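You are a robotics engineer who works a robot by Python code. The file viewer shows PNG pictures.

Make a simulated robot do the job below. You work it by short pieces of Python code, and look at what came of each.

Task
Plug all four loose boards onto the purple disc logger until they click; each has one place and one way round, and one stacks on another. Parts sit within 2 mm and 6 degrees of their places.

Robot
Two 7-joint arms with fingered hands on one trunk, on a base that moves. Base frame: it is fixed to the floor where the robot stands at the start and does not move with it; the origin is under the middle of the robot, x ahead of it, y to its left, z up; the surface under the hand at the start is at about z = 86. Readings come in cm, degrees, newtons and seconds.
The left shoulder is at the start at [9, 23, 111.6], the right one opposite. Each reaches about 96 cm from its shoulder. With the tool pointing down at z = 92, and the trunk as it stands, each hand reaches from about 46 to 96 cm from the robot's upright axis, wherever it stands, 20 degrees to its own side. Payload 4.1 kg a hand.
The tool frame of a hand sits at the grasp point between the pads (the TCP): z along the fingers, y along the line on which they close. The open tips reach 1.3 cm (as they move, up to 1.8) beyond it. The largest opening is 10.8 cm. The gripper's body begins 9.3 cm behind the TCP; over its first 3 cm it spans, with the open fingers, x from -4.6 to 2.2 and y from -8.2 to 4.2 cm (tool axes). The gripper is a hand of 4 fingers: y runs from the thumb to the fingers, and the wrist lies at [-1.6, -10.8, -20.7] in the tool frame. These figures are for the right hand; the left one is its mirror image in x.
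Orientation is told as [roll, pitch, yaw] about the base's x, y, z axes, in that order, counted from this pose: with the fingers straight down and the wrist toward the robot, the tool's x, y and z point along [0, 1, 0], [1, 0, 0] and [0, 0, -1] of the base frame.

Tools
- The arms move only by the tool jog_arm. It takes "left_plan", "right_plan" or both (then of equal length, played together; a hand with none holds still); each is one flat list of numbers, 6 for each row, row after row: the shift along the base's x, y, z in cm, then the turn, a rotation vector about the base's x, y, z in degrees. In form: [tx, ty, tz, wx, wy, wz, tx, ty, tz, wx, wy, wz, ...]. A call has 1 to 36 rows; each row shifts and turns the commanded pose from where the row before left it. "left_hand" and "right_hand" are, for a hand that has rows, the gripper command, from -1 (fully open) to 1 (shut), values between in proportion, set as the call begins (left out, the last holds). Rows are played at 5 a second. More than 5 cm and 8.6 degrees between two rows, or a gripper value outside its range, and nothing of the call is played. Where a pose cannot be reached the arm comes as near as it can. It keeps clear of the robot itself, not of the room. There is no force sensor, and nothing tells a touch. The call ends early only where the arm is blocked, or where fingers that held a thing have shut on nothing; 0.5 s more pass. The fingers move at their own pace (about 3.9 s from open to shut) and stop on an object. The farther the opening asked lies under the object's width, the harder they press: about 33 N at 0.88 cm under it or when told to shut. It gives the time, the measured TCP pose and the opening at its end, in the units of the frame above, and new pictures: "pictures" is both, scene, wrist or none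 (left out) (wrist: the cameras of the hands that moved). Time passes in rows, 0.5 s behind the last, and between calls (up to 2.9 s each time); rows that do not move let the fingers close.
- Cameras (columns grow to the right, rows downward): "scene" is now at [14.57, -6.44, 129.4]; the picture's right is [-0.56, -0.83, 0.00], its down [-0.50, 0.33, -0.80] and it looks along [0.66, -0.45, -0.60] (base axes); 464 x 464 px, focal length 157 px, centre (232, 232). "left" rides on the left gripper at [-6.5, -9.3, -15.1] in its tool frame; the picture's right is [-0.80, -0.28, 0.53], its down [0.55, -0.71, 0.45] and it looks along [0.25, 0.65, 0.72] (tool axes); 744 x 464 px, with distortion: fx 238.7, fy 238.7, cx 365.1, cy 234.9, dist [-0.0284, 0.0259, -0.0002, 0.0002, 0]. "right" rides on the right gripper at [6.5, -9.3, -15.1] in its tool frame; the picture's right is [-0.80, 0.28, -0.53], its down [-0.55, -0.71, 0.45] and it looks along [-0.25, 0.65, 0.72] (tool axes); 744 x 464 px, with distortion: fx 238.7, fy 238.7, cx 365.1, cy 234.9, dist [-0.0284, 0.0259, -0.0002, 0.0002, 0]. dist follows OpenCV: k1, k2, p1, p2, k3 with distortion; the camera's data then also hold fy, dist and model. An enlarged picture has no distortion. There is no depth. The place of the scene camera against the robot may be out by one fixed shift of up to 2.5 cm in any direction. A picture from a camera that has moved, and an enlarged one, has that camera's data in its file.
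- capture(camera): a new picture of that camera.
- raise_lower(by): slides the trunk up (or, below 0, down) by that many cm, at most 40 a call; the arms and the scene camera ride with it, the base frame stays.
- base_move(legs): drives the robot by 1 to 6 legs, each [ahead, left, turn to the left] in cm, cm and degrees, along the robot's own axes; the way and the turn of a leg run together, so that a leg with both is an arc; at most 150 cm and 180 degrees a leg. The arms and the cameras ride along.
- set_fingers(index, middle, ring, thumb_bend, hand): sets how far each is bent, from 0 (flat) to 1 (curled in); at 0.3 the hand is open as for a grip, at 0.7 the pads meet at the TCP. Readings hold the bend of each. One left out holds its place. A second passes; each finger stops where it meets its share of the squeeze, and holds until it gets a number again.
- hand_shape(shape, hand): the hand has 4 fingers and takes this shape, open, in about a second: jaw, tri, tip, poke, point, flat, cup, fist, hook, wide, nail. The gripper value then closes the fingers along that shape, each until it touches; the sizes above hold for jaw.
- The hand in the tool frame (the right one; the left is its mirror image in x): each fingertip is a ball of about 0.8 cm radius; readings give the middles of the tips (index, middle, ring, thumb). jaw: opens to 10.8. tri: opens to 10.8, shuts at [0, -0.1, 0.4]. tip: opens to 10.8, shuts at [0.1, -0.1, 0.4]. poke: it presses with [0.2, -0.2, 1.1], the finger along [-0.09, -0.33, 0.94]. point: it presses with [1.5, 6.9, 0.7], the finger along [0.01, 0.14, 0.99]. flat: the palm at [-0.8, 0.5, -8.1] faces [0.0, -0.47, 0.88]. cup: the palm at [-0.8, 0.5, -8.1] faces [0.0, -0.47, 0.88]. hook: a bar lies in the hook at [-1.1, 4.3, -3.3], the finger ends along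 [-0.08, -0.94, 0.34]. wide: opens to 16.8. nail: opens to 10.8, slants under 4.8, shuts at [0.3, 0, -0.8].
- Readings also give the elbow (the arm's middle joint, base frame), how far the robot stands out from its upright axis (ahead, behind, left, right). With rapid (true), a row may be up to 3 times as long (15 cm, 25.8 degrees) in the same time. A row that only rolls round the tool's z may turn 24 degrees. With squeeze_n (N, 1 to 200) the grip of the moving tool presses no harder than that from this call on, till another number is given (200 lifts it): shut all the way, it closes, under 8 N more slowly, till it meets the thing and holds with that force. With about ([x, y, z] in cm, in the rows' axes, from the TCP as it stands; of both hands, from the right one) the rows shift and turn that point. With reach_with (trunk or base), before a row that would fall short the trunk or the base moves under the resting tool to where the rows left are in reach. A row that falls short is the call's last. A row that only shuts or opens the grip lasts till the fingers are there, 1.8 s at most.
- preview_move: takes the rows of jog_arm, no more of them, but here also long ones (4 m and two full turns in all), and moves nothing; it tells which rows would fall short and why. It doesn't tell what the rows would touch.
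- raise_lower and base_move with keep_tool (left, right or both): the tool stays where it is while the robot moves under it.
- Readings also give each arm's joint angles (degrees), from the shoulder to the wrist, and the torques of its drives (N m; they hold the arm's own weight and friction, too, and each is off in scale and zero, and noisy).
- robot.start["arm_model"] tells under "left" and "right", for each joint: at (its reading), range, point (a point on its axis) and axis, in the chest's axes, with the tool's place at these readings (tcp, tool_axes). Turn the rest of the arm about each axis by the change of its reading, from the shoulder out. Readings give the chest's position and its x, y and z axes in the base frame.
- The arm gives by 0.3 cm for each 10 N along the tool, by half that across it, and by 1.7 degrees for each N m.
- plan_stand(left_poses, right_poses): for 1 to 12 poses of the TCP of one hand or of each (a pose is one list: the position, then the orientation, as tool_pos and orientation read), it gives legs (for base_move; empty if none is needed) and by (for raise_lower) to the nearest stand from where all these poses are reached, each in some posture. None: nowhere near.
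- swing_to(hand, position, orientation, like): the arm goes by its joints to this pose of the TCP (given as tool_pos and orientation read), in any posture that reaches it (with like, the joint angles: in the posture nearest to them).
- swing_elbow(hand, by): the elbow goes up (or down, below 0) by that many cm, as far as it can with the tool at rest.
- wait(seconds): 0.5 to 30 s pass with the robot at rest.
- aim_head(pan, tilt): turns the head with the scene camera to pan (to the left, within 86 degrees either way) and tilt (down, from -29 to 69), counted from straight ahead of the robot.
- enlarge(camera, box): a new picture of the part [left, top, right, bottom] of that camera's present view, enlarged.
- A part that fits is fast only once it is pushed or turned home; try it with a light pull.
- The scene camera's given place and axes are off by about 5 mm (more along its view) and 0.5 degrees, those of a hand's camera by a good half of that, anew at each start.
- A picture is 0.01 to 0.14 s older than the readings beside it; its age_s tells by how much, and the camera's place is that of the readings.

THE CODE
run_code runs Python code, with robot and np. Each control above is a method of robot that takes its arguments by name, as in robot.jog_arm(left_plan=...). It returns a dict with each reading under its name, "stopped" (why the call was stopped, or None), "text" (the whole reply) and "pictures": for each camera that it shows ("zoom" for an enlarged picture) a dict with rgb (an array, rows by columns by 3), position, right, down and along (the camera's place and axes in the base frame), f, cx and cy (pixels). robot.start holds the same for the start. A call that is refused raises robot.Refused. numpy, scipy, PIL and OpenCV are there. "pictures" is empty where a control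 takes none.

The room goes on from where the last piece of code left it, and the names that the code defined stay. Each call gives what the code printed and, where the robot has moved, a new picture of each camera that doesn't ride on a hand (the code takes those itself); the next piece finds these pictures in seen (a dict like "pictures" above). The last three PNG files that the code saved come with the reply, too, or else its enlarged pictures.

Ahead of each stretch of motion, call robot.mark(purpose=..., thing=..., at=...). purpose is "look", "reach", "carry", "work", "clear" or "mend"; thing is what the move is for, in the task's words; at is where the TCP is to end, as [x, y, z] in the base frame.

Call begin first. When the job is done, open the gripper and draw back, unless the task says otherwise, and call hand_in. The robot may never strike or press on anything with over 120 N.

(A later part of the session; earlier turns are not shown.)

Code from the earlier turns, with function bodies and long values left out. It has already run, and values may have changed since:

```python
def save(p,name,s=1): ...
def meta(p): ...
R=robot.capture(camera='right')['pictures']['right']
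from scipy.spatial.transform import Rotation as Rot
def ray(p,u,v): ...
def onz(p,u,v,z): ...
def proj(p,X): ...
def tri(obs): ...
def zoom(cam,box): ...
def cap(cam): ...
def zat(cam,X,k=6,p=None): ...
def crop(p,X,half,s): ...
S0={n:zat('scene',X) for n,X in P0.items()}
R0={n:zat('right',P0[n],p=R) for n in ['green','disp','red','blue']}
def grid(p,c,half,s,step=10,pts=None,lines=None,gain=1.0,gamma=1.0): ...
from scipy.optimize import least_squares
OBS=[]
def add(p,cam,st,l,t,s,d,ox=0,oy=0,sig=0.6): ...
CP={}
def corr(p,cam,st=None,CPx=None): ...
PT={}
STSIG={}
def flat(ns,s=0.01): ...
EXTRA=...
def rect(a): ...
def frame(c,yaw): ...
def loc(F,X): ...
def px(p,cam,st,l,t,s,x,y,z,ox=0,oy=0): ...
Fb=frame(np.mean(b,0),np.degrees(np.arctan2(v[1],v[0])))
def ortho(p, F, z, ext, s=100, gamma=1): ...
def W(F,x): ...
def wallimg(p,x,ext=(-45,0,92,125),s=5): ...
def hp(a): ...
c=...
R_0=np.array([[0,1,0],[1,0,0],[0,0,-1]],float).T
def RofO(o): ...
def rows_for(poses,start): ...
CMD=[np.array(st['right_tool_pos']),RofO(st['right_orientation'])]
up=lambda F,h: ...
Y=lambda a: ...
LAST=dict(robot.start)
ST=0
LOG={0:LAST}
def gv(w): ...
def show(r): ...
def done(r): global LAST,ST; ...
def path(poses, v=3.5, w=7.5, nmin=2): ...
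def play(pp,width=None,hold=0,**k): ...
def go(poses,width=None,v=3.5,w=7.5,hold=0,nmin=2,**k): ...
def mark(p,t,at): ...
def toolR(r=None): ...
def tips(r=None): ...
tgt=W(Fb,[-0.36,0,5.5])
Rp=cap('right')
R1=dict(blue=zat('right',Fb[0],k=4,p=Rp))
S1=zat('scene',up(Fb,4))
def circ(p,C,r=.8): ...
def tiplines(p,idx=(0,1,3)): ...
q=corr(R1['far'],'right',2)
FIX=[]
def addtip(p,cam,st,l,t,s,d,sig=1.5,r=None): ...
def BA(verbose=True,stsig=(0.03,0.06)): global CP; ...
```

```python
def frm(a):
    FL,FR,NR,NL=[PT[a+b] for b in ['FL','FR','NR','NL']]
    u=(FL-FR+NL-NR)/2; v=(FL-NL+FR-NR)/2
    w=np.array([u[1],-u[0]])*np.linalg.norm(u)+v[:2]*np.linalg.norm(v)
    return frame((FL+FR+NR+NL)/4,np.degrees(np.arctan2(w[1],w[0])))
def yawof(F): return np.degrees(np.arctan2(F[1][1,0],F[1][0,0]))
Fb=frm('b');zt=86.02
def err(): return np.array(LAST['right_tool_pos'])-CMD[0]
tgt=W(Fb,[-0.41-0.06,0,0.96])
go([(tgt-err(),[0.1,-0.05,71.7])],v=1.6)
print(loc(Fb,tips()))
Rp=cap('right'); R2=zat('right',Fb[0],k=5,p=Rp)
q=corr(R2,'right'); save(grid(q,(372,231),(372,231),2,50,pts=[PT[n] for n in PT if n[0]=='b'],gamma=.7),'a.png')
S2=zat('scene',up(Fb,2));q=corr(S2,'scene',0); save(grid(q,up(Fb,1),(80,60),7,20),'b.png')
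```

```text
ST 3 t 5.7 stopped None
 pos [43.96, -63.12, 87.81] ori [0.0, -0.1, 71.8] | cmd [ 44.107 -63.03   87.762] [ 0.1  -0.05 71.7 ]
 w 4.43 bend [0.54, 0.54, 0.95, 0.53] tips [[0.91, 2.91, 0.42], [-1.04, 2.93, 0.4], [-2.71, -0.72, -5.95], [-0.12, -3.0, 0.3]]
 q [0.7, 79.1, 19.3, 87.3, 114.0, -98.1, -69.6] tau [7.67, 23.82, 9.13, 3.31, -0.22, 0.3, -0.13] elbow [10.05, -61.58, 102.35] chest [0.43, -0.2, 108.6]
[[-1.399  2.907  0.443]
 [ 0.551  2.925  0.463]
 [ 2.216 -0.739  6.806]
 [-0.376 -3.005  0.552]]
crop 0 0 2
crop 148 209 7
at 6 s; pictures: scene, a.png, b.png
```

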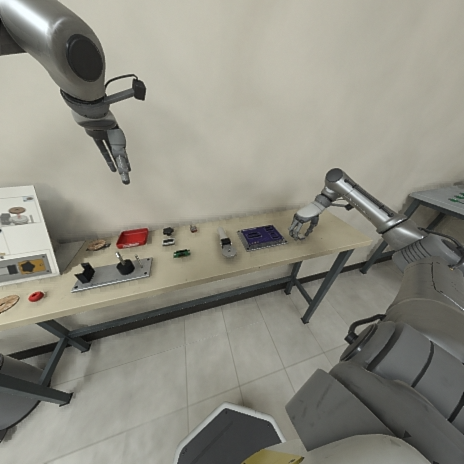

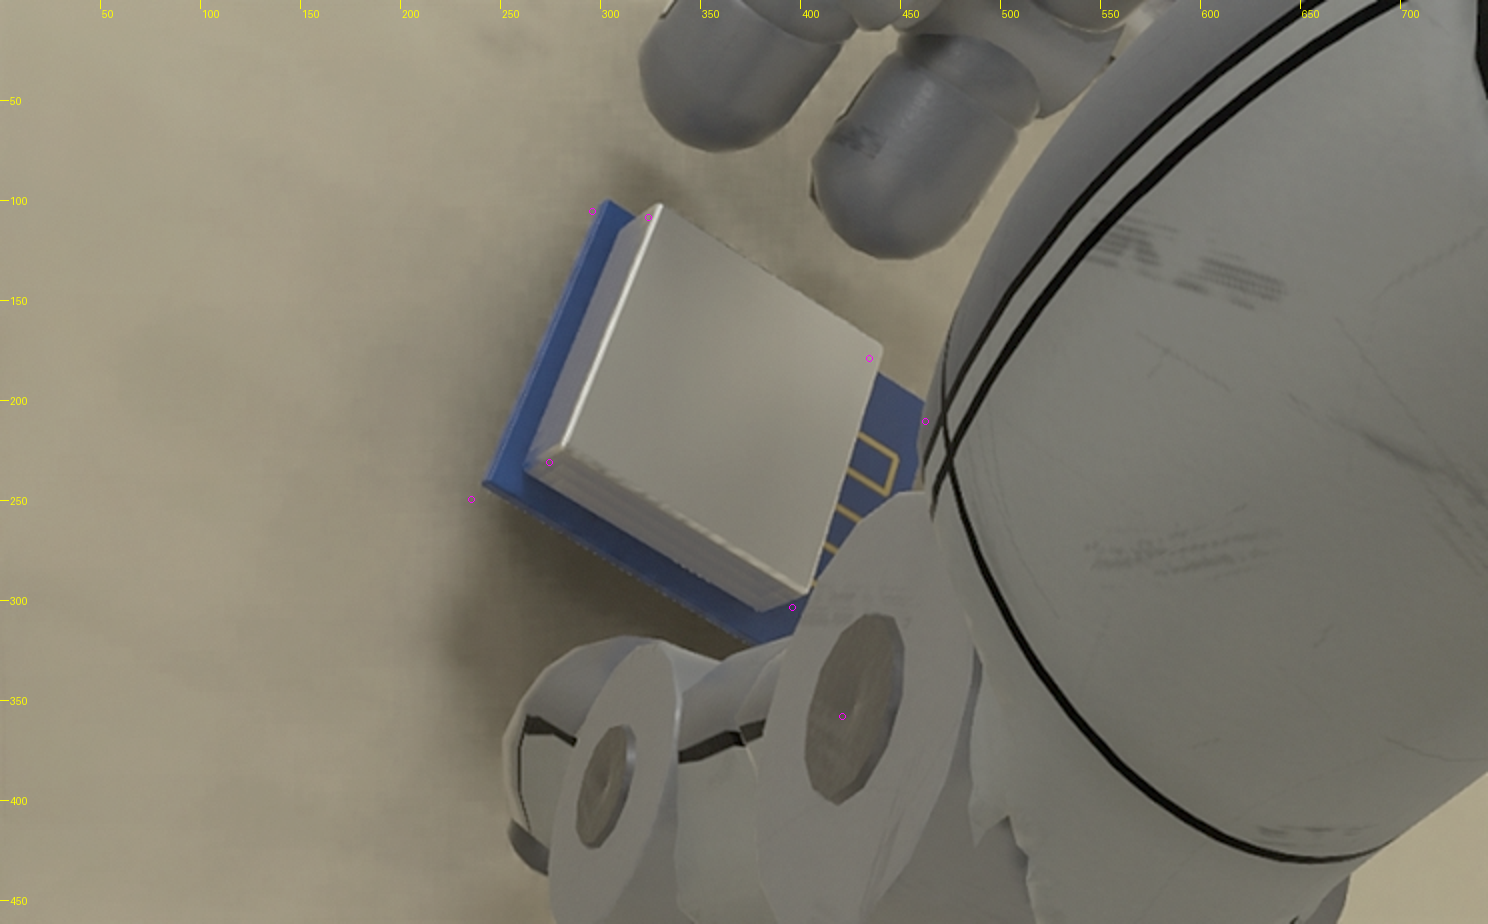

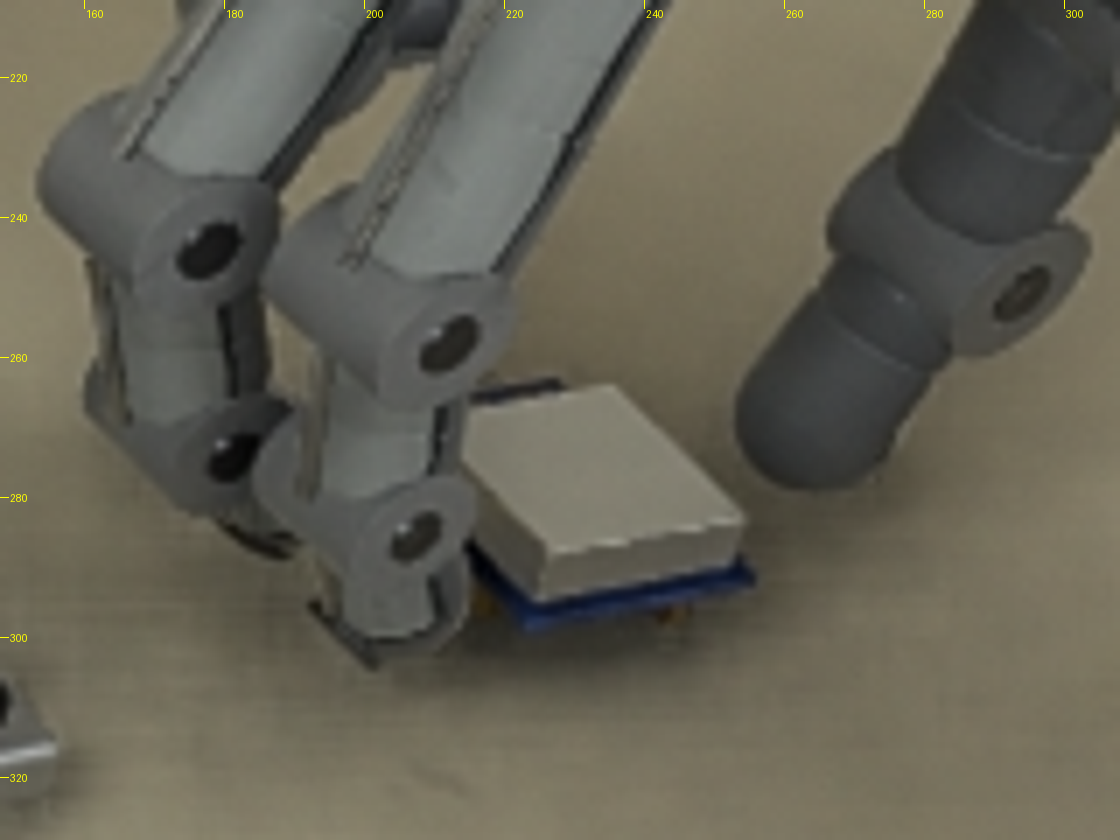

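```python
add(R2,'right',3,0,0,2,dict(bNL=(607,199),bNR=(482,483),bcNL=(661,202),bcNR=(564,446),bcFL=(884,346)),sig=.8)
CP[('right',3)]=np.zeros(6)
BA(stsig=(.06,.1))
PT['bFR']=PT['bFL']+PT['bNR']-PT['bNL'];Fb=frm('b');rect('b')
def toolpose(q):
    # tool pose from a fully corrected hand-camera pose
    M=np.stack([q['right'],q['down'],q['along']],1); Rt=M@CAMT[1].T
    return q['position']-Rt@CAMT[0],Rt
def setCAMT():
    global CAMT
    Ms=[];ps=[]
    for p,r in [(R,LOG[0]),(R1['blue'],LOG[2]),(R2,LOG[3])]:
        q=corr(p,'right');Rt=toolR(r);Ms.append(Rt.T@np.stack([q['right'],q['down'],q['along']],1));ps.append(Rt.T@(q['position']-np.array(r['right_tool_pos'])))
    print(np.array(ps)); CAMT=(np.mean(ps,0),Rot.from_matrix(Ms).mean().as_matrix())
setCAMT()
tp=toolpose(corr(R2,'right',3));print(tp[0],loc(Fb,W(tp,LAST['right_fingertips'])))
q=corr(S2,'scene',0);q2=corr(R2,'right',3)
th=tri([(q,148+817/7,209+414/7),(q2,*proj(q2,W(tp,LAST['right_fingertips'][3])))]);print(loc(Fb,th[0]),th[1])
print(proj(q,[PT['bNL'],PT['bNR']])*7-np.array([148,209])*7)
```

```text
cost 20.966628771233676 144
left [ 0.055 -0.156 -0.269  0.304  0.19   0.17 ]
right [ 0.228 -0.074 -0.28  -0.095  0.042  0.071]
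scene [ 0.468 -1.789  0.175 -0.105 -0.324 -0.407]
('left', 0) [-0.004 -0.011  0.012 -0.012 -0.009 -0.044]
('right', 0) [ 0.002  0.017 -0.018  0.022  0.037  0.019]
('right', 2) [-0.025  0.021  0.033  0.041  0.007 -0.01 ]
('right', 3) [-0.041 -0.043 -0.057 -0.054  0.055  0.028]
('scene', 0) [ 0.001 -0.002  0.002 -0.002  0.006  0.019]
tip right [ 0.524 -0.343]
tip right [2.229 0.85 ]
tip right [-2.564 -1.962]
tip scene [1.179 1.327]
tip scene [-0.052 -0.182]
b c [ 44.412 -63.217  86.998] LR 2.813 NF 3.603 yaw -18.56 -18.14
[[  6.345  -9.412 -15.418]
 [  6.519  -9.426 -15.402]
 [  6.443  -9.297 -15.472]]
[ 43.897 -63.075  87.773] [[-1.458  2.878  0.356]
 [ 0.492  2.907  0.374]
 [ 2.184 -0.734  6.723]
 [-0.398 -3.027  0.475]]
[-0.347 -3.033  0.658] [0.12649299296324612, 0.1264929929632422]
[[527.066 622.001]
 [760.718 578.73 ]]
at 6 s; pictures: none, as the robot has not moved
```

```python
play([(CMD[0]+np.array([0.04,-0.01,0.1]),CMD[1])],width=0,hold=5,squeeze_n=20)
print(loc(Fb,tips()))
Rp=cap('right'); R3=zat('right',Fb[0],k=6,p=Rp)
q=corr(R3,'right'); save(grid(q,(372,231),(372,231),2,50,pts=[PT[n] for n in PT if n[0]=='b'],gamma=.7),'a.png')
S3=zat('scene',up(Fb,2));q=corr(S3,'scene',0); save(grid(q,up(Fb,1),(80,60),7,20),'b.png')
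```

```text
ST 4 t 7.4 stopped None
 pos [44.0, -63.22, 87.95] ori [-0.1, -0.1, 71.8] | cmd [ 44.147 -63.04   87.862] [ 0.1  -0.05 71.7 ]
 w 1.74 bend [0.65, 0.65, 0.97, 0.61] tips [[0.92, 1.32, 0.51], [-0.98, 1.5, 0.35], [-2.72, -0.7, -6.34], [-0.05, -1.98, 0.4]]
 q [0.8, 79.2, 19.2, 87.1, 114.0, -98.2, -69.6] tau [8.03, 23.62, 8.55, 3.38, -0.09, 0.24, -0.09] elbow [10.52, -61.48, 102.79] chest [0.43, -0.2, 108.6]
[[-1.311  1.187  0.442]
 [ 0.588  1.37   0.606]
 [ 2.32  -0.839  7.295]
 [-0.336 -2.112  0.548]]
crop 0 0 2
crop 149 209 7
at 7 s; pictures: scene, a.png, b.png
```

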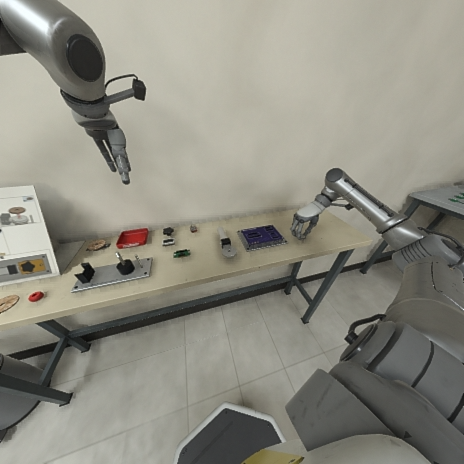

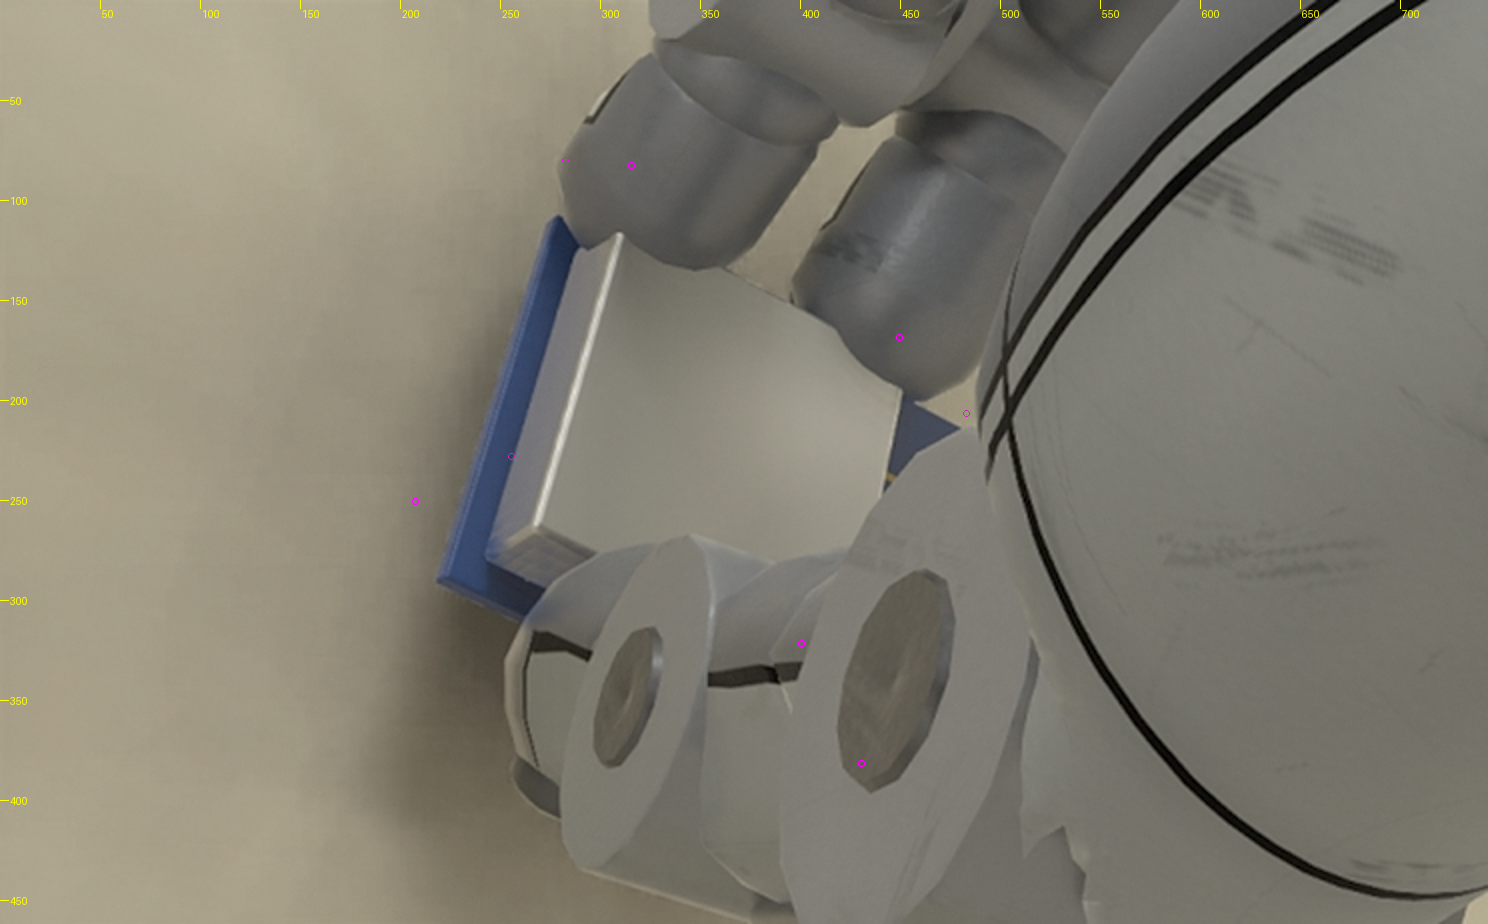

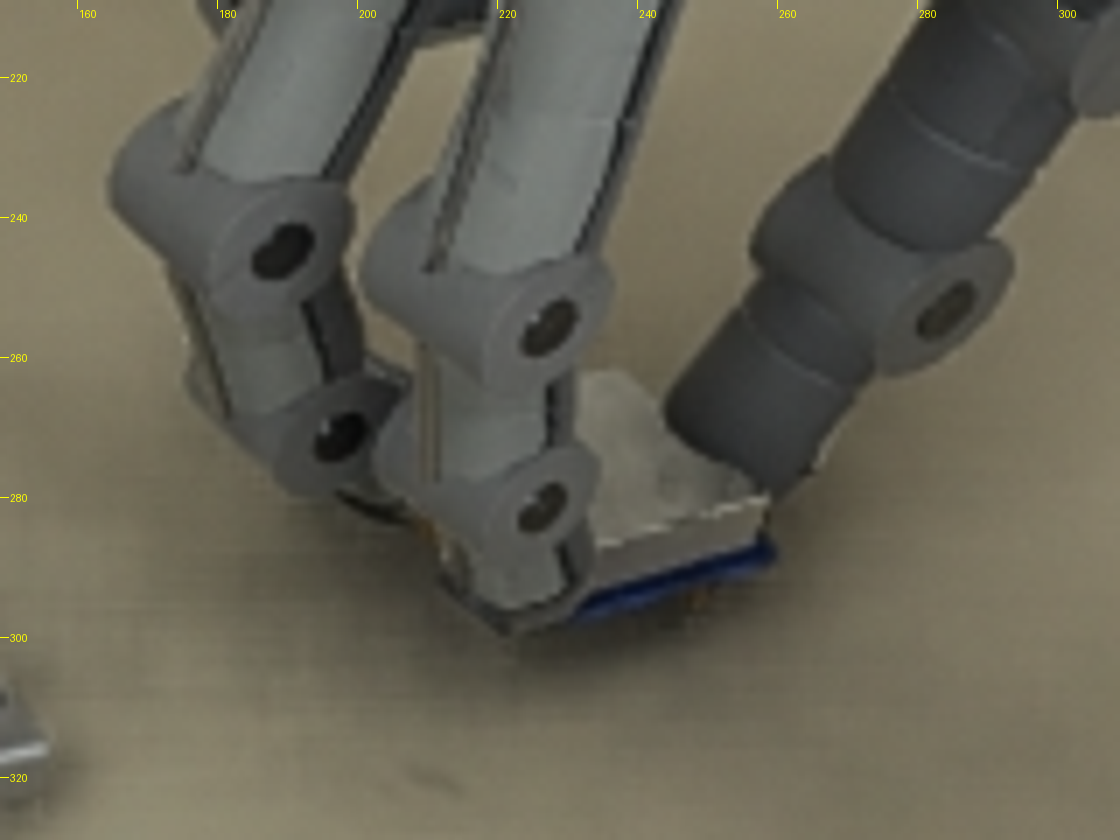

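```python
PT['bcFR']=PT['bcFL']+PT['bcNR']-PT['bcNL']
MOD={}
for n in ['bNL','bNR','bFL','bFR','bcNL','bcNR','bcFL','bcFR']: MOD[n]=loc(Fb,PT[n]); print(n,MOD[n])
SC0=corr(S1,'scene',0)
def scn(p):
    q=dict(p)
    for k in ['position','right','down','along']: q[k]=SC0[k]
    return q
SC0=corr(S0['log'],'scene',0)
def pk(l,t,s,d,ox=0,oy=0): return {n:np.array([l+(x-ox)/s,t+(y-oy)/s]) for n,(x,y) in d.items()}
def shift(q,c):
    q=dict(q);Rm=Rot.from_rotvec(np.radians(c[3:])).as_matrix();q['position']=q['position']+c[:3]
    for k in['right','down','along']: q[k]=Rm@q[k]
    return q
def fitpose(F0,views,prior=None):
    # views: (camera, board picks, landmark picks, sigma px, camera prior)
    def un(x): return (F0[0]+x[:3],Rot.from_rotvec(np.radians(x[3:6])).as_matrix()@F0[1]),[shift(v[0],x[6+6*i:12+6*i]) for i,v in enumerate(views)]
    def res(x):
        F,qs=un(x);r=[]
        for i,(q,v) in enumerate(zip(qs,views)):
            for n,uv in v[1].items(): r+=list((proj(q,W(F,MOD[n]))-uv)/v[3])
            for n,uv in v[2].items(): r+=list((proj(q,PT[n])-uv)/v[3])
            r+=list(x[6+6*i:12+6*i]/np.repeat(v[4],3))
        r+=list(x[:6]/np.array(prior if prior is not None else [5,5,5,40,40,40]))
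        return np.array(r)
    so=least_squares(res,np.zeros(6+6*len(views)),loss='soft_l1',f_scale=2)
    F,qs=un(so.x); sd=np.sqrt(np.diag(np.linalg.inv(so.jac.T@so.jac)))[:6]
    for q,v in zip(qs,views):
        print({n:tuple(np.round(proj(q,W(F,MOD[n]))-uv,1).tolist()) for n,uv in v[1].items()},{n:tuple(np.round(proj(q,PT[n])-uv,1).tolist()) for n,uv in v[2].items()})
    print('sd',sd,'cams',so.x[6:])
    return F,qs
def rel(F,G): return loc(F,G[0]),Rot.from_matrix(F[1].T@G[1]).as_euler('xyz',degrees=True)
def cmdF(): return CMD[0].copy(),CMD[1].as_matrix()@R_0
F,qs=fitpose(Fb,[(corr(R3,'right'),pk(0,0,2,dict(bNL=(559,214),bNR=(440,579),bcNL=(621,232),bcNR=(537,526),bcFL=(903,390))),{},1,(.06,.1)),(scn(S3),pk(149,209,7,dict(bNR=(778,548),bcNR=(768,493),bcFR=(617,369))),{},.5,(.02,.01))])
print(rel(Fb,F))
def cmd_for(Fnow,Fwant):
    D=Fwant[1]@Fnow[1].T
    return Fwant[0]+D@(CMD[0]+E0-Fnow[0])-E0,Rot.from_matrix(D)*CMD[1]
E0=np.array([-.14,-.1,.07])
FA=frm('A');FB=frm('B');FG=frm('G')
d=FA[0]-FB[0];d2=(FA[0]+FB[0])/2-FG[0];yl=np.degrees(np.arctan2(d2[1],d2[0]))+90;print(yl,yawof(FG),yawof(FA),yawof(FB))
FA=frame(FA[0],yl);FB=frame(FB[0],yl);FG=frame(FG[0],yl)
Tb=frame(up(FA,0.92),yl-90); Fcur=F
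c=cmd_for(F,(up(Tb,1.6),Tb[1]));print(c[0],c[1].as_euler('xyz',degrees=True),FA[0])
```

```text
bNL [-1.795  1.402 -0.004]
bNR [-1.808 -1.412 -0.002]
bFL [1.808 1.412 0.002]
bFR [ 1.795 -1.402  0.004]
bcNL [-1.562  1.193  0.69 ]
bcNR [-1.562 -1.171  0.713]
bcFL [0.766 1.188 0.698]
bcFR [ 0.766 -1.177  0.721]
{'bNL': (-0.0, 6.1), 'bNR': (-1.1, -0.0), 'bcNL': (4.7, -2.4), 'bcNR': (0.0, 0.6), 'bcFL': (-1.2, -1.1)} {}
{'bNR': (0.5, 0.5), 'bcNR': (-1.1, -0.3), 'bcFR': (0.2, -0.4)} {}
sd [0.043 0.058 0.053 0.846 0.696 0.312] cams [-0.057 -0.002 -0.034 -0.008  0.058  0.019  0.006  0.     0.004 -0.001
 -0.002  0.001]
(array([ 0.162, -0.375, -0.07 ]), array([-3.947,  1.231,  2.65 ]))
-17.575789428938975 -17.528999055169265 -17.614830749643986 -17.683611785954103
[ 55.717 -53.575  91.7  ] [ -0.947  -4.05  -20.231] [ 55.138 -54.14   88.237]
at 7 s; pictures: none, as the robot has not moved
```

```python
def box(x0,x1,y0,y1,z0,z1):
    c=[(x0,y0),(x0,y1),(x1,y1),(x1,y0)];E=[]
    for i in range(4):
        a,b=c[i],c[(i+1)%4];E+=[((*a,z1),(*b,z1)),((*a,z0),(*b,z0)),((*a,z0),(*a,z1))]
    return E
WIRE={'b':box(-1.8,1.8,-1.4,1.4,-.16,0)+box(-1.56,.77,-1.18,1.18,0,.7)}
def wl(F,E): return [(W(F,a),W(F,b)) for a,b in E]
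save(np.hstack([grid(qs[0],(290,200),(90,110),4,20,lines=wl(F,WIRE['b']),gamma=.7),grid(qs[0],(290,200),(90,110),4,20,gamma=.7)]),'a.png')
save(np.hstack([grid(qs[1],(240,280),(30,25),12,10,lines=wl(F,WIRE['b']),gamma=.7),grid(qs[1],(240,280),(30,25),12,10,gamma=.7)]),'b.png')
q=corr(R2,'right',3)
save(np.hstack([grid(q,(340,200),(110,110),3.5,20,lines=wl(Fb,WIRE['b']),gamma=.7),grid(q,(340,200),(110,110),3.5,20,gamma=.7)]),'c.png')
```

```text
crop 200 90 4
crop 200 90 4
crop 210 255 12
crop 210 255 12
crop 230 90 3.5
crop 230 90 3.5
at 7 s; pictures: a.png, b.png, c.png
```

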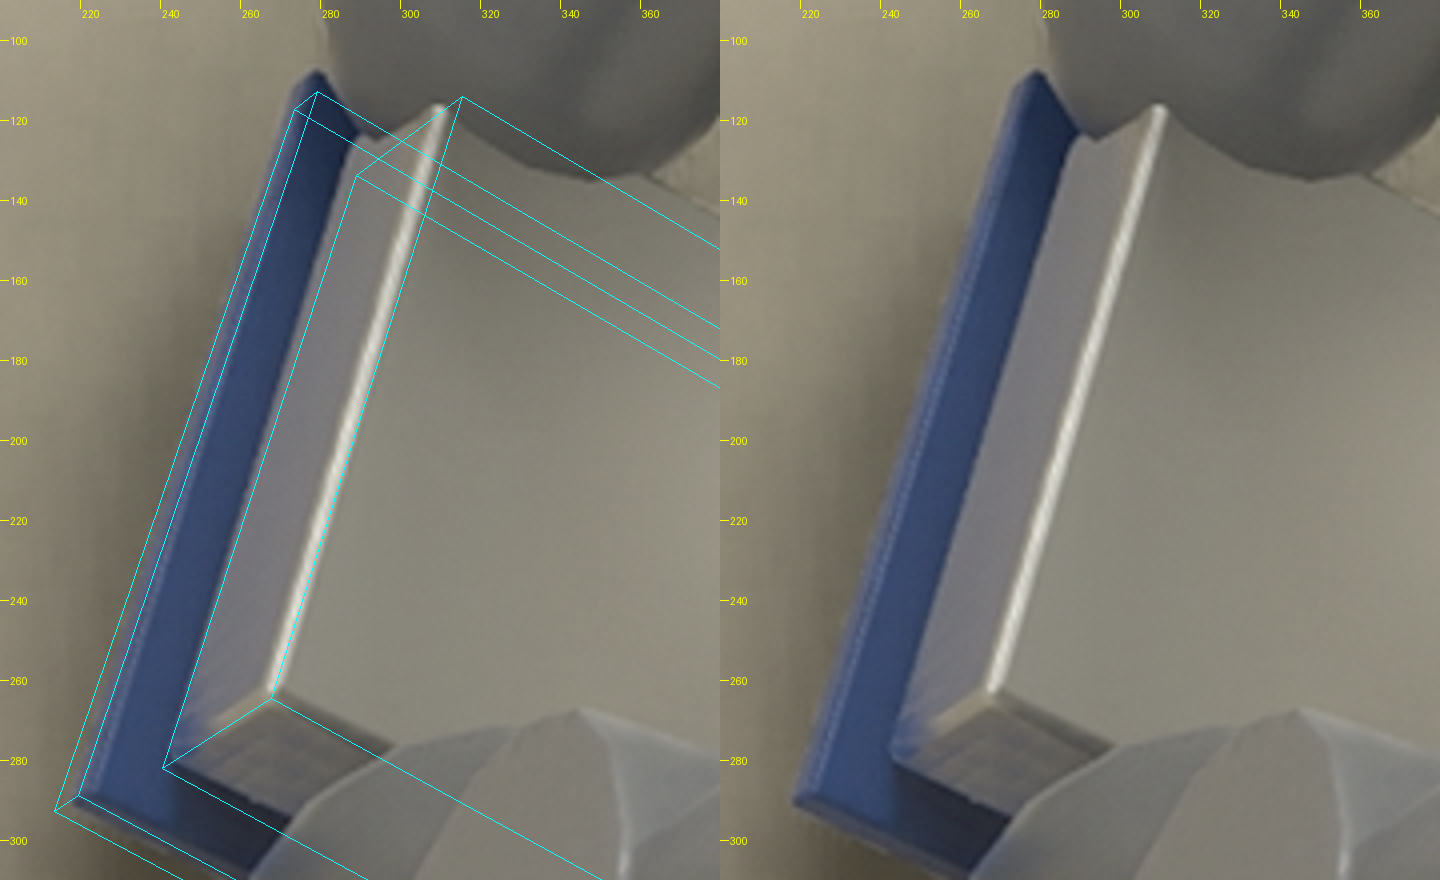

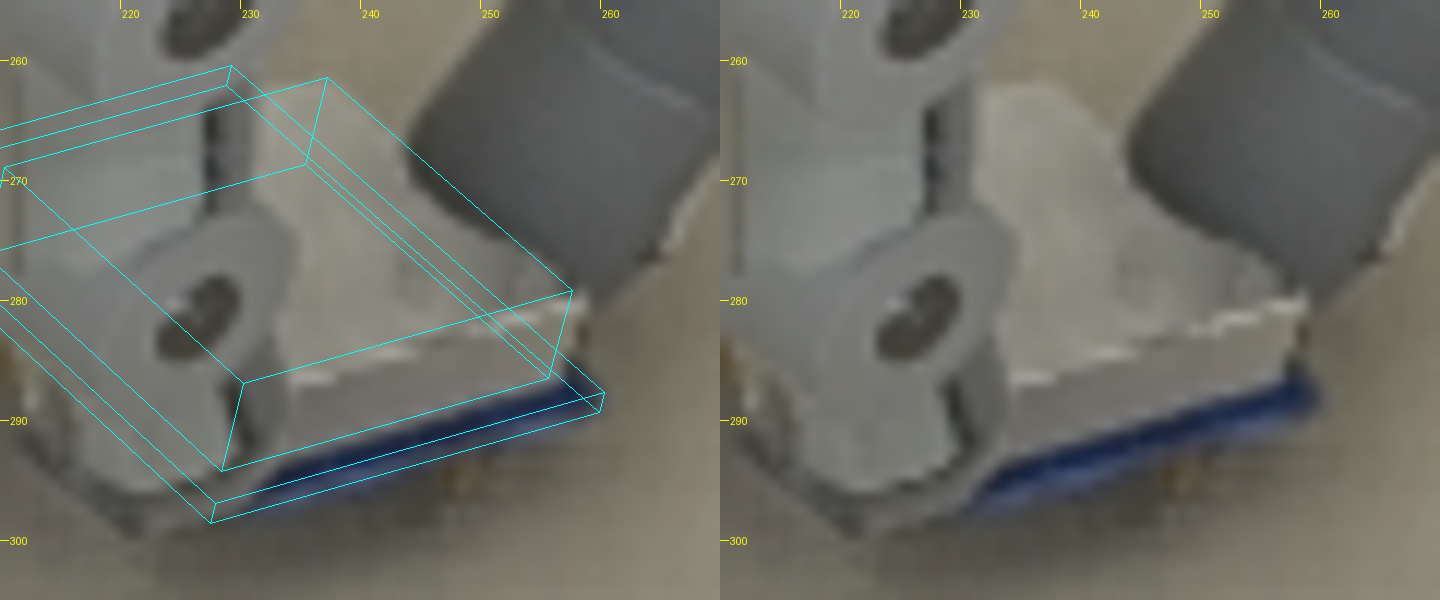

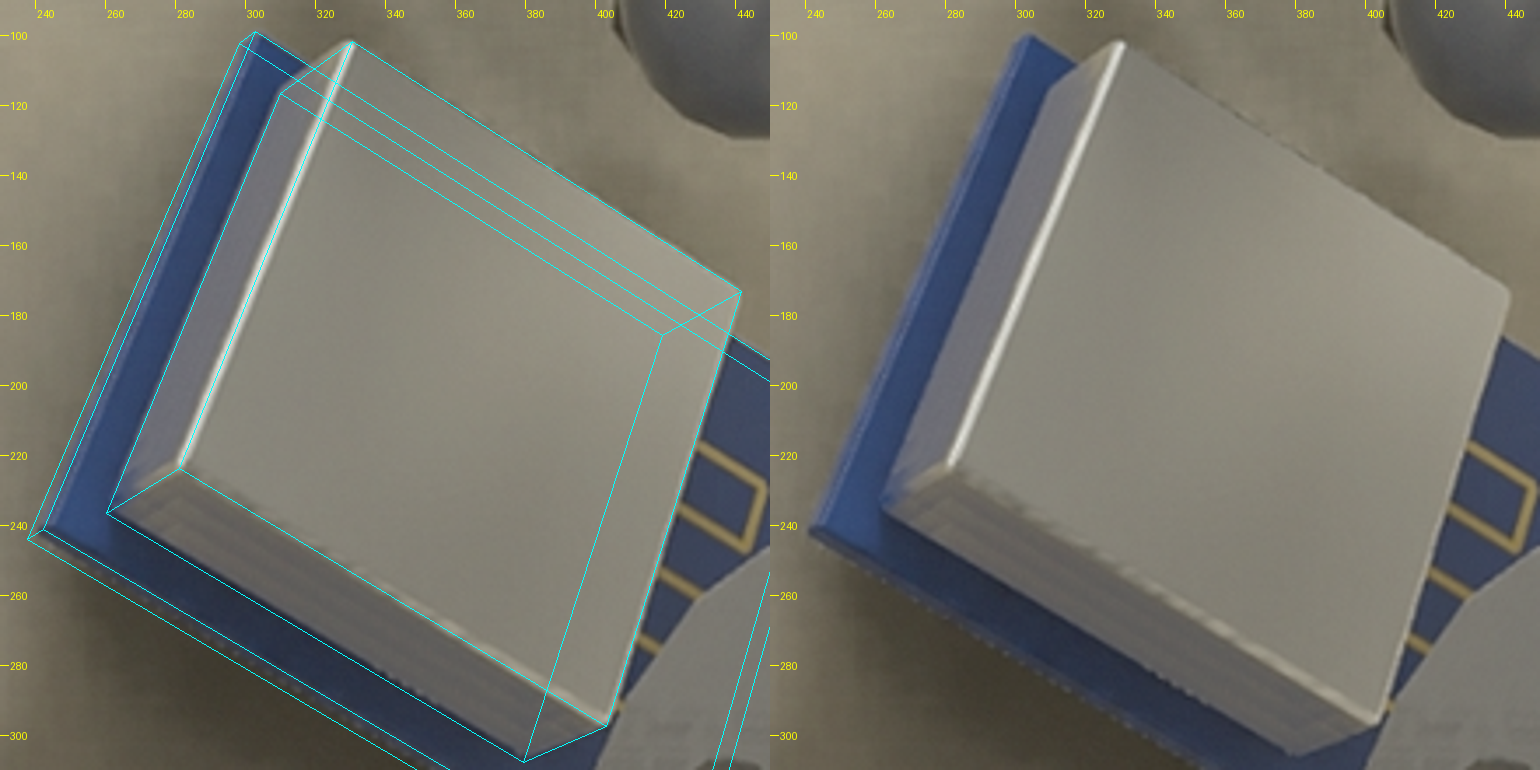

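```python
def rs(q,get,n,uv):
    if '-' in n:
        a,b=n.split('#')[0].split('-'); A,B=proj(q,get(a)),proj(q,get(b)); t=(B-A)/np.linalg.norm(B-A)
        return np.array([t[0]*(uv-A)[1]-t[1]*(uv-A)[0]])
    return proj(q,get(n))-uv
def fitpose(F0,views,prior=None):
    def un(x): return (F0[0]+x[:3],Rot.from_rotvec(np.radians(x[3:6])).as_matrix()@F0[1]),[shift(v[0],x[6+6*i:12+6*i]) for i,v in enumerate(views)]
    def res(x):
        F,qs=un(x);r=[]
        for i,(q,v) in enumerate(zip(qs,views)):
            for n,uv in v[1].items(): r+=list(rs(q,lambda k:W(F,MOD[k]),n,uv)/v[3])
            for n,uv in v[2].items(): r+=list(rs(q,lambda k:PT[k],n,uv)/v[3])
            r+=list(x[6+6*i:12+6*i]/np.repeat(v[4],3))
        r+=list(x[:6]/np.array(prior if prior is not None else [5,5,5,40,40,40]))
        return np.array(r)
    so=least_squares(res,np.zeros(6+6*len(views)),loss='soft_l1',f_scale=2)
    F,qs=un(so.x); sd=np.sqrt(np.diag(np.linalg.inv(so.jac.T@so.jac)))[:6]
    for q,v in zip(qs,views):
        print({n:np.round(rs(q,lambda k:W(F,MOD[k]),n,uv),1).tolist() for n,uv in v[1].items()},{n:np.round(rs(q,lambda k:PT[k],n,uv),1).tolist() for n,uv in v[2].items()})
    print('sd',sd,'cams',so.x[6:])
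    return F,qs
def corners(a,x0,x1,y0,y1,z):
    MOD.update({a+'FL':np.array([x1,y1,z]),a+'FR':np.array([x1,y0,z]),a+'NR':np.array([x0,y0,z]),a+'NL':np.array([x0,y1,z])})
corners('b',-1.8,1.8,-1.4,1.4,0);corners('bc',-1.56,.77,-1.18,1.18,.7)
F,qs=fitpose(Fb,[(corr(R3,'right'),pk(0,0,2,{'bNL':(559,214),'bNR':(440,578),'bcNR':(537,526),'bcNL-bcFL':(725,267),'bcNL-bcFL#2':(785,298),'bcNL-bcNR':(618,240),'bcFL-bcFR':(900,405),'bcFL-bcFR#2':(885,487),'bNL-bFL':(945,419)}),{},1,(.06,.1)),(scn(S3),pk(210,255,12,{'bNR':(1320,393),'bcNR':(1305,299),'bcFR':(1045,84),'bcNL-bcNR':(1030,377)},ox=720),{},.5,(.02,.01))])
print(rel(Fb,F));Fcur=F
c=cmd_for(F,(up(Tb,1.6),Tb[1]));print(c[0],c[1].as_euler('xyz',degrees=True),FA[0])
```

```text
{'bNL': [-0.8, -0.1], 'bNR': [1.3, -0.8], 'bcNR': [-0.9, 0.3], 'bcNL-bcFL': [-0.3], 'bcNL-bcFL#2': [-0.7], 'bcNL-bcNR': [1.1], 'bcFL-bcFR': [0.2], 'bcFL-bcFR#2': [-0.9], 'bNL-bFL': [0.5]} {}
{'bNR': [0.4, 0.5], 'bcNR': [-0.6, -0.1], 'bcFR': [0.1, -0.7], 'bcNL-bcNR': [0.2]} {}
sd [0.042 0.06  0.054 0.532 0.507 0.27 ] cams [-0.069  0.025 -0.093 -0.003  0.088  0.035  0.007 -0.003  0.008 -0.003
 -0.002  0.001]
(array([ 0.086, -0.303,  0.026]), array([-2.25 , -0.865,  4.475]))
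[ 55.655 -53.678  91.612] [  1.138  -2.225 -22.055] [ 55.138 -54.14   88.237]
at 7 s; pictures: none, as the robot has not moved
```

```python
c=cmd_for(Fcur,(up(Tb,1.35),Tb[1]))
mark('carry','blue board',c[0]-[0,0,1.35])
p0=CMD[0].copy()
go([(p0+[0,0,2.5],CMD[1]),(p0+[1,0.7,5],[0,0,62]),(c[0]+[0,0,1.6],c[1]),c],v=2.0,w=7.5)
def look(X,F=None,E=None,k=5,hs=(45,35),ss=14):
    global RV,SV
    Rp=cap('right'); RV=zat('right',X,k=k,p=Rp); SV=zat('scene',X)
    VIEW[ST]=(RV,SV,CMD[0].copy(),CMD[1])
    lm=[PT[n] for n in PT if n[0] in 'GAB' or n[:2]=='sc']
    save(grid(corr(RV,'right'),(372,231),(372,231),2,50,pts=lm,gamma=.65),'a.png')
    save(grid(scn(SV),X,hs,ss,10,pts=lm,gamma=.65),'b.png')
VIEW={}
look(up(FA,1))
```

```text
ST 5 t 11.3 stopped None
 pos [55.65, -53.77, 91.45] ori [0.9, -2.2, -22.0] | cmd [ 55.655 -53.678  91.362] [  1.138  -2.225 -22.055]
 w 1.64 bend [0.66, 0.65, 1.0, 0.61] tips [[0.98, 1.36, 0.56], [-0.98, 1.5, 0.35], [-2.72, -0.55, -7.13], [-0.05, -1.98, 0.4]]
 q [5.4, 88.9, -4.7, 122.2, 55.5, -69.2, 62.3] tau [9.51, 19.2, 9.71, 1.11, -1.52, 0.55, 0.0] elbow [11.56, -62.04, 107.92] chest [0.28, -0.21, 108.53]
crop 0 0 2
crop 186 219 14
at 11 s; pictures: scene, a.png, b.png
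```

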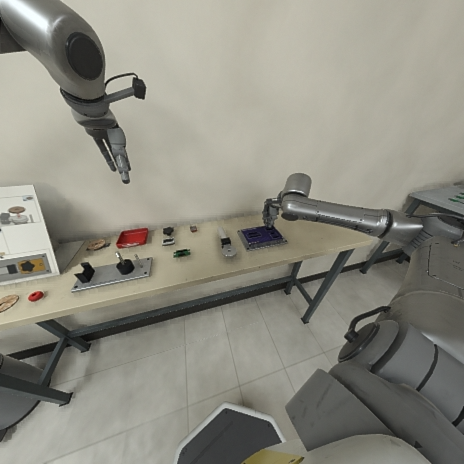

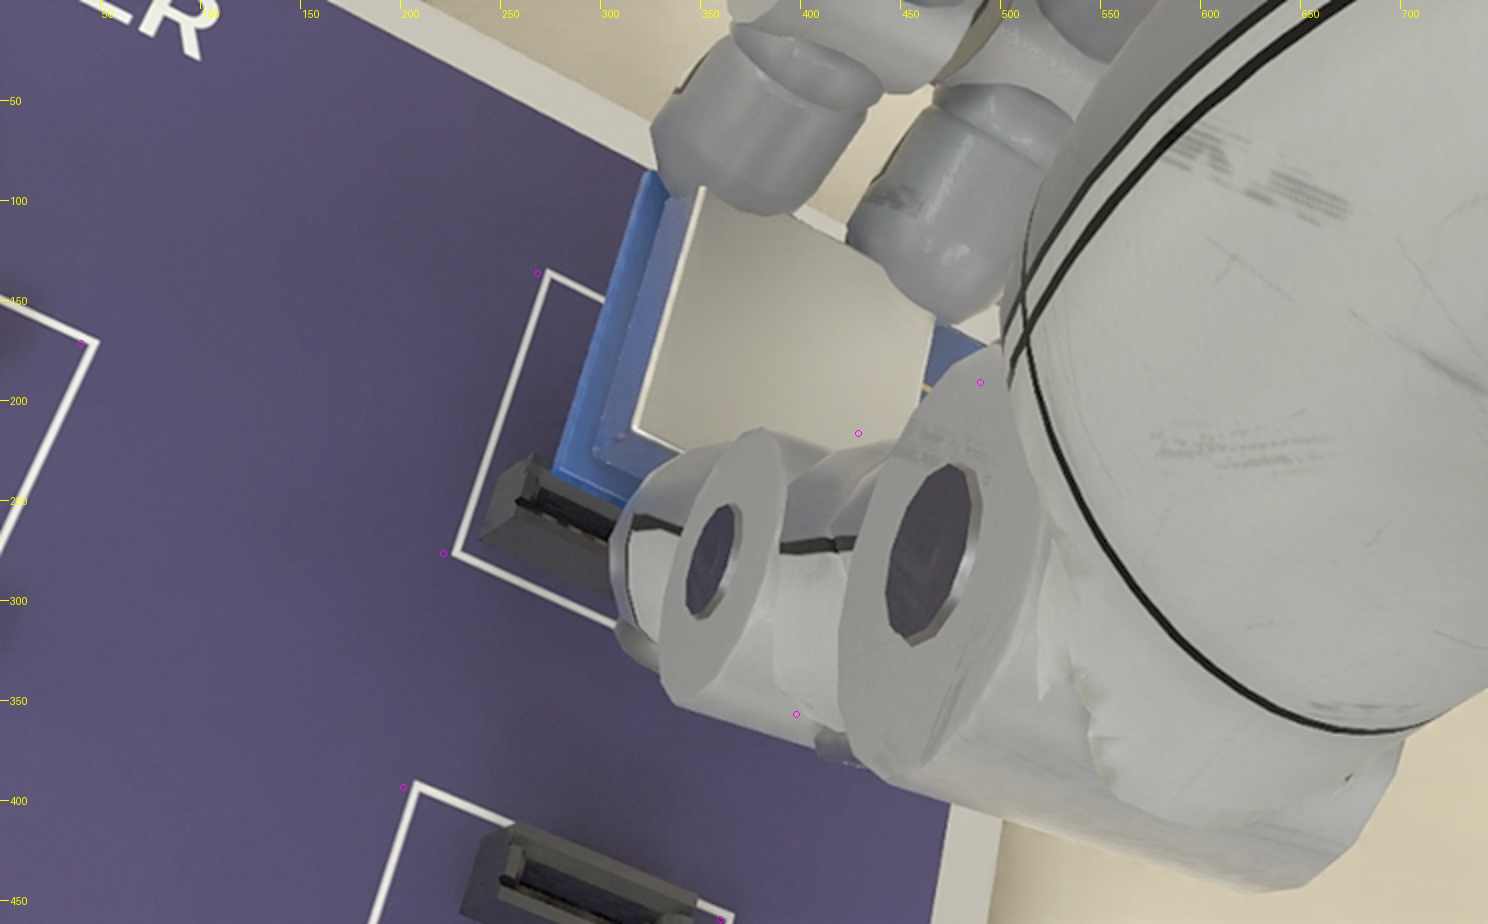

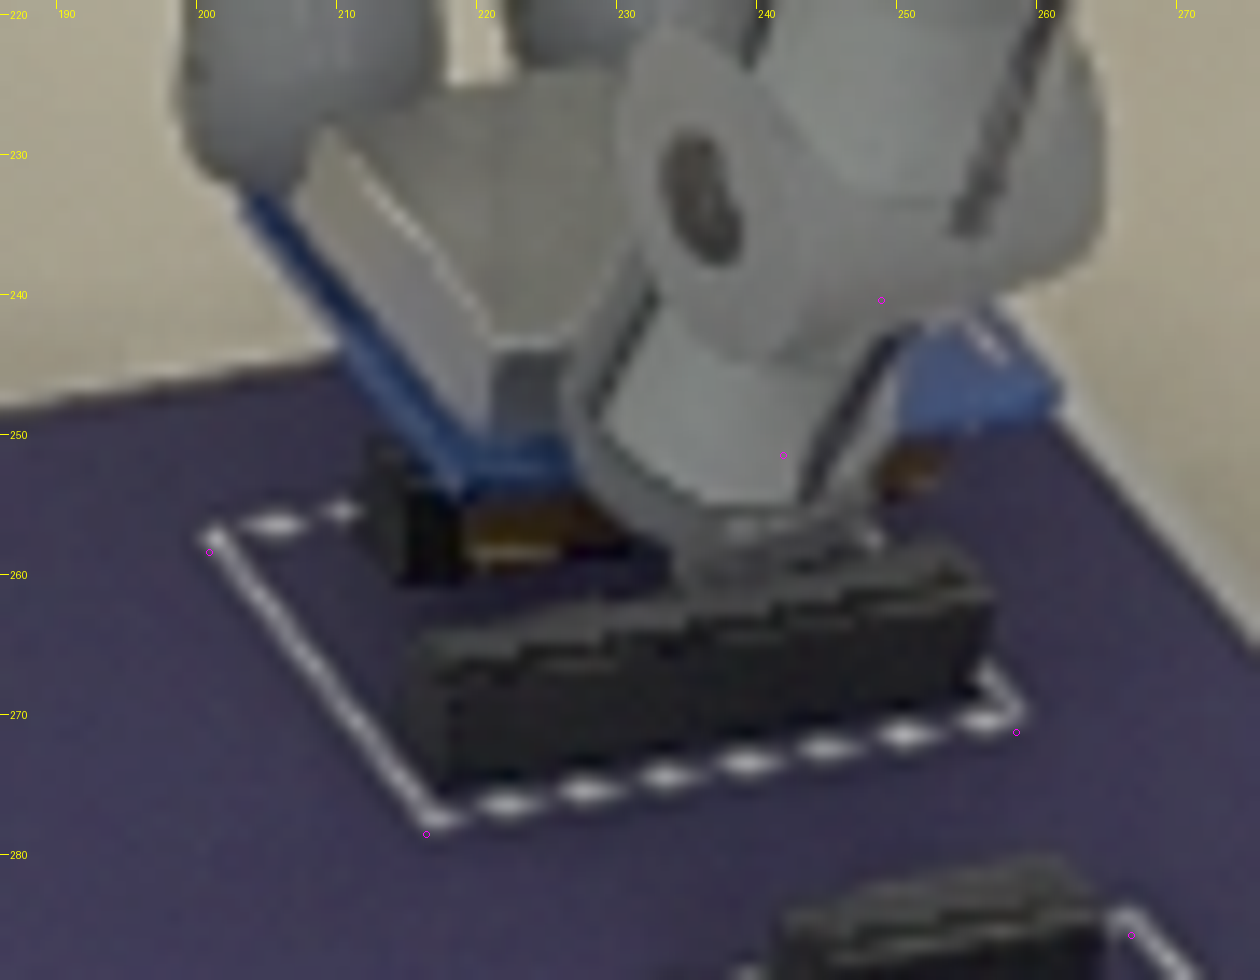

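```python
lmR=dict(AFL=(548,272),ANL=(456,553),BFL=(417,785),BFR=(730,916),GFR=(94,343))
add(RV,'right',5,0,0,2,lmR,sig=.7)
BA(stsig=(.06,.1))
def logframes():
    global FA,FB,FG,yl
    FA=frm('A');FB=frm('B');FG=frm('G')
    d2=(FA[0]+FB[0])/2-FG[0];yl=np.degrees(np.arctan2(d2[1],d2[0]))+90
    FA=frame(FA[0],yl);FB=frame(FB[0],yl);FG=frame(FG[0],yl);print(yl,FA[0],FB[0],FG[0])
logframes();Tb=frame(up(FA,0.90),yl-90)
F,qs=fitpose((up(Tb,1.35),Tb[1]),[(corr(RV,'right'),pk(0,0,2,{'bNL':(649,169),'bNR':(553,470),'bcNR':(635,428),'bcNL-bcFL':(795,216),'bcNL-bcFL#2':(843,241),'bcNL-bcNR':(701,195),'bcFL-bcFR':(934,330),'bcFL-bcFR#2':(921,396),'bNL-bFL':(975,340)}),pk(0,0,2,lmR),.8,(.08,.12)),
 (corr(SV,'scene',0),pk(186,219,14,{'bNR':(456,475),'bFR':(1066,402),'bNL':(240,198),'bcNR':(494,347)}),pk(186,219,14,dict(AFL=(211,534),ANL=(432,823),ANR=(1022,714),BFR=(1128,913))),.5,(.08,.03))])
print(rel(frame(Tb[0],yl),F));Fcur=F
WIRE['b']+=box(-1.41,1.41,-.98,-.82,-.92,-.16)+box(-.8,.8,.82,.98,-.92,-.16)
save(grid(qs[1],up(FA,1),(45,35),14,10,lines=wl(F,WIRE['b']),gamma=.65),'b.png')
```

```text
cost 21.96899380542895 154
left [ 0.069 -0.179 -0.262  0.363  0.205  0.193]
right [ 0.213 -0.088 -0.304 -0.132  0.079  0.115]
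scene [ 0.427 -1.801  0.202 -0.091 -0.276 -0.368]
('left', 0) [-0.003 -0.012  0.012 -0.013 -0.012 -0.05 ]
('right', 0) [ 0.012  0.005 -0.023  0.009  0.024  0.017]
('right', 2) [-0.02   0.017  0.032  0.032  0.007 -0.008]
('right', 3) [-0.037 -0.049 -0.059 -0.059  0.052  0.025]
('right', 5) [-0.004  0.041 -0.005  0.037  0.006 -0.004]
('scene', 0) [ 0.001 -0.002  0.002 -0.002  0.006  0.017]
tip right [ 0.667 -0.352]
tip right [2.314 0.73 ]
tip right [-2.037 -2.213]
tip scene [0.882 1.405]
tip scene [-0.284 -0.057]
-17.618289756814946 [ 55.142 -54.173  88.245] [ 50.186 -52.602  88.244] [ 55.207 -45.379  88.244]
{'bNL': [0.7, -0.5], 'bNR': [1.1, -0.4], 'bcNR': [-1.1, 0.2], 'bcNL-bcFL': [-0.2], 'bcNL-bcFL#2': [-0.5], 'bcNL-bcNR': [0.3], 'bcFL-bcFR': [-0.4], 'bcFL-bcFR#2': [-0.8], 'bNL-bFL': [-0.2]} {'AFL': [0.2, -0.2], 'ANL': [0.0, -0.1], 'BFL': [-0.0, 0.2], 'BFR': [0.6, 0.3], 'GFR': [-0.2, -0.3]}
{'bNR': [0.3, 0.4], 'bFR': [0.3, -1.4], 'bNL': [-0.3, -0.1], 'bcNR': [0.5, -0.3]} {'AFL': [-0.2, 0.3], 'ANL': [-0.3, -0.2], 'ANR': [-0.4, 0.3], 'BFR': [0.2, 0.6]}
sd [0.026 0.033 0.051 0.495 0.496 0.274] cams [ 0.007  0.034 -0.041  0.027  0.003 -0.021 -0.028 -0.01   0.013 -0.001
  0.001 -0.003]
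(array([-0.083,  0.17 ,  1.454]), array([ -0.01 ,   0.434, -90.236]))
crop 186 218 14
at 11 s; pictures: b.png
```

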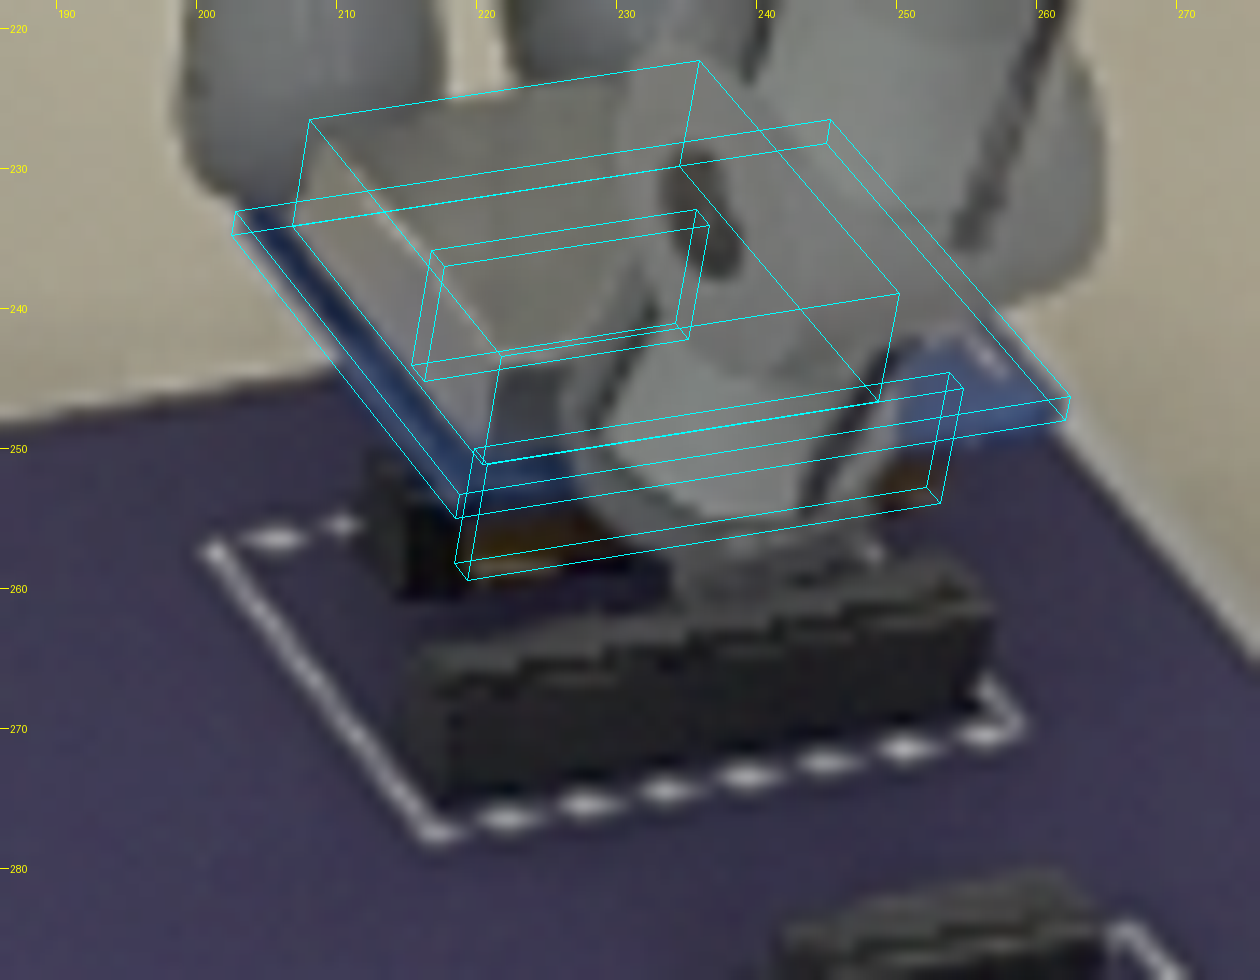

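```python
def at(T,h): return (up(T,h),T[1])
pp=[cmd_for(Fcur,at(Tb,h)) for h in (1.15,.9,.7,.5)]
play(pp)
look(up(FA,1))
```

```text
ST 6 t 12.6 stopped None
 pos [55.64, -53.88, 90.61] ori [0.6, -2.2, -21.5] | cmd [ 55.684 -53.858  90.406] [  0.705  -2.267 -21.802]
 w 1.6 bend [0.66, 0.65, 1.0, 0.61] tips [[0.99, 1.31, 0.43], [-0.99, 1.47, 0.34], [-2.72, -0.55, -7.13], [-0.05, -1.98, 0.4]]
 q [5.2, 88.4, -5.4, 121.8, 54.7, -68.7, 61.6] tau [7.67, 18.19, 8.08, 1.41, -1.0, 0.34, -0.09] elbow [11.69, -62.0, 107.59] chest [0.26, -0.19, 108.54]
crop 0 0 2
crop 186 219 14
at 13 s; pictures: scene, a.png, b.png
```

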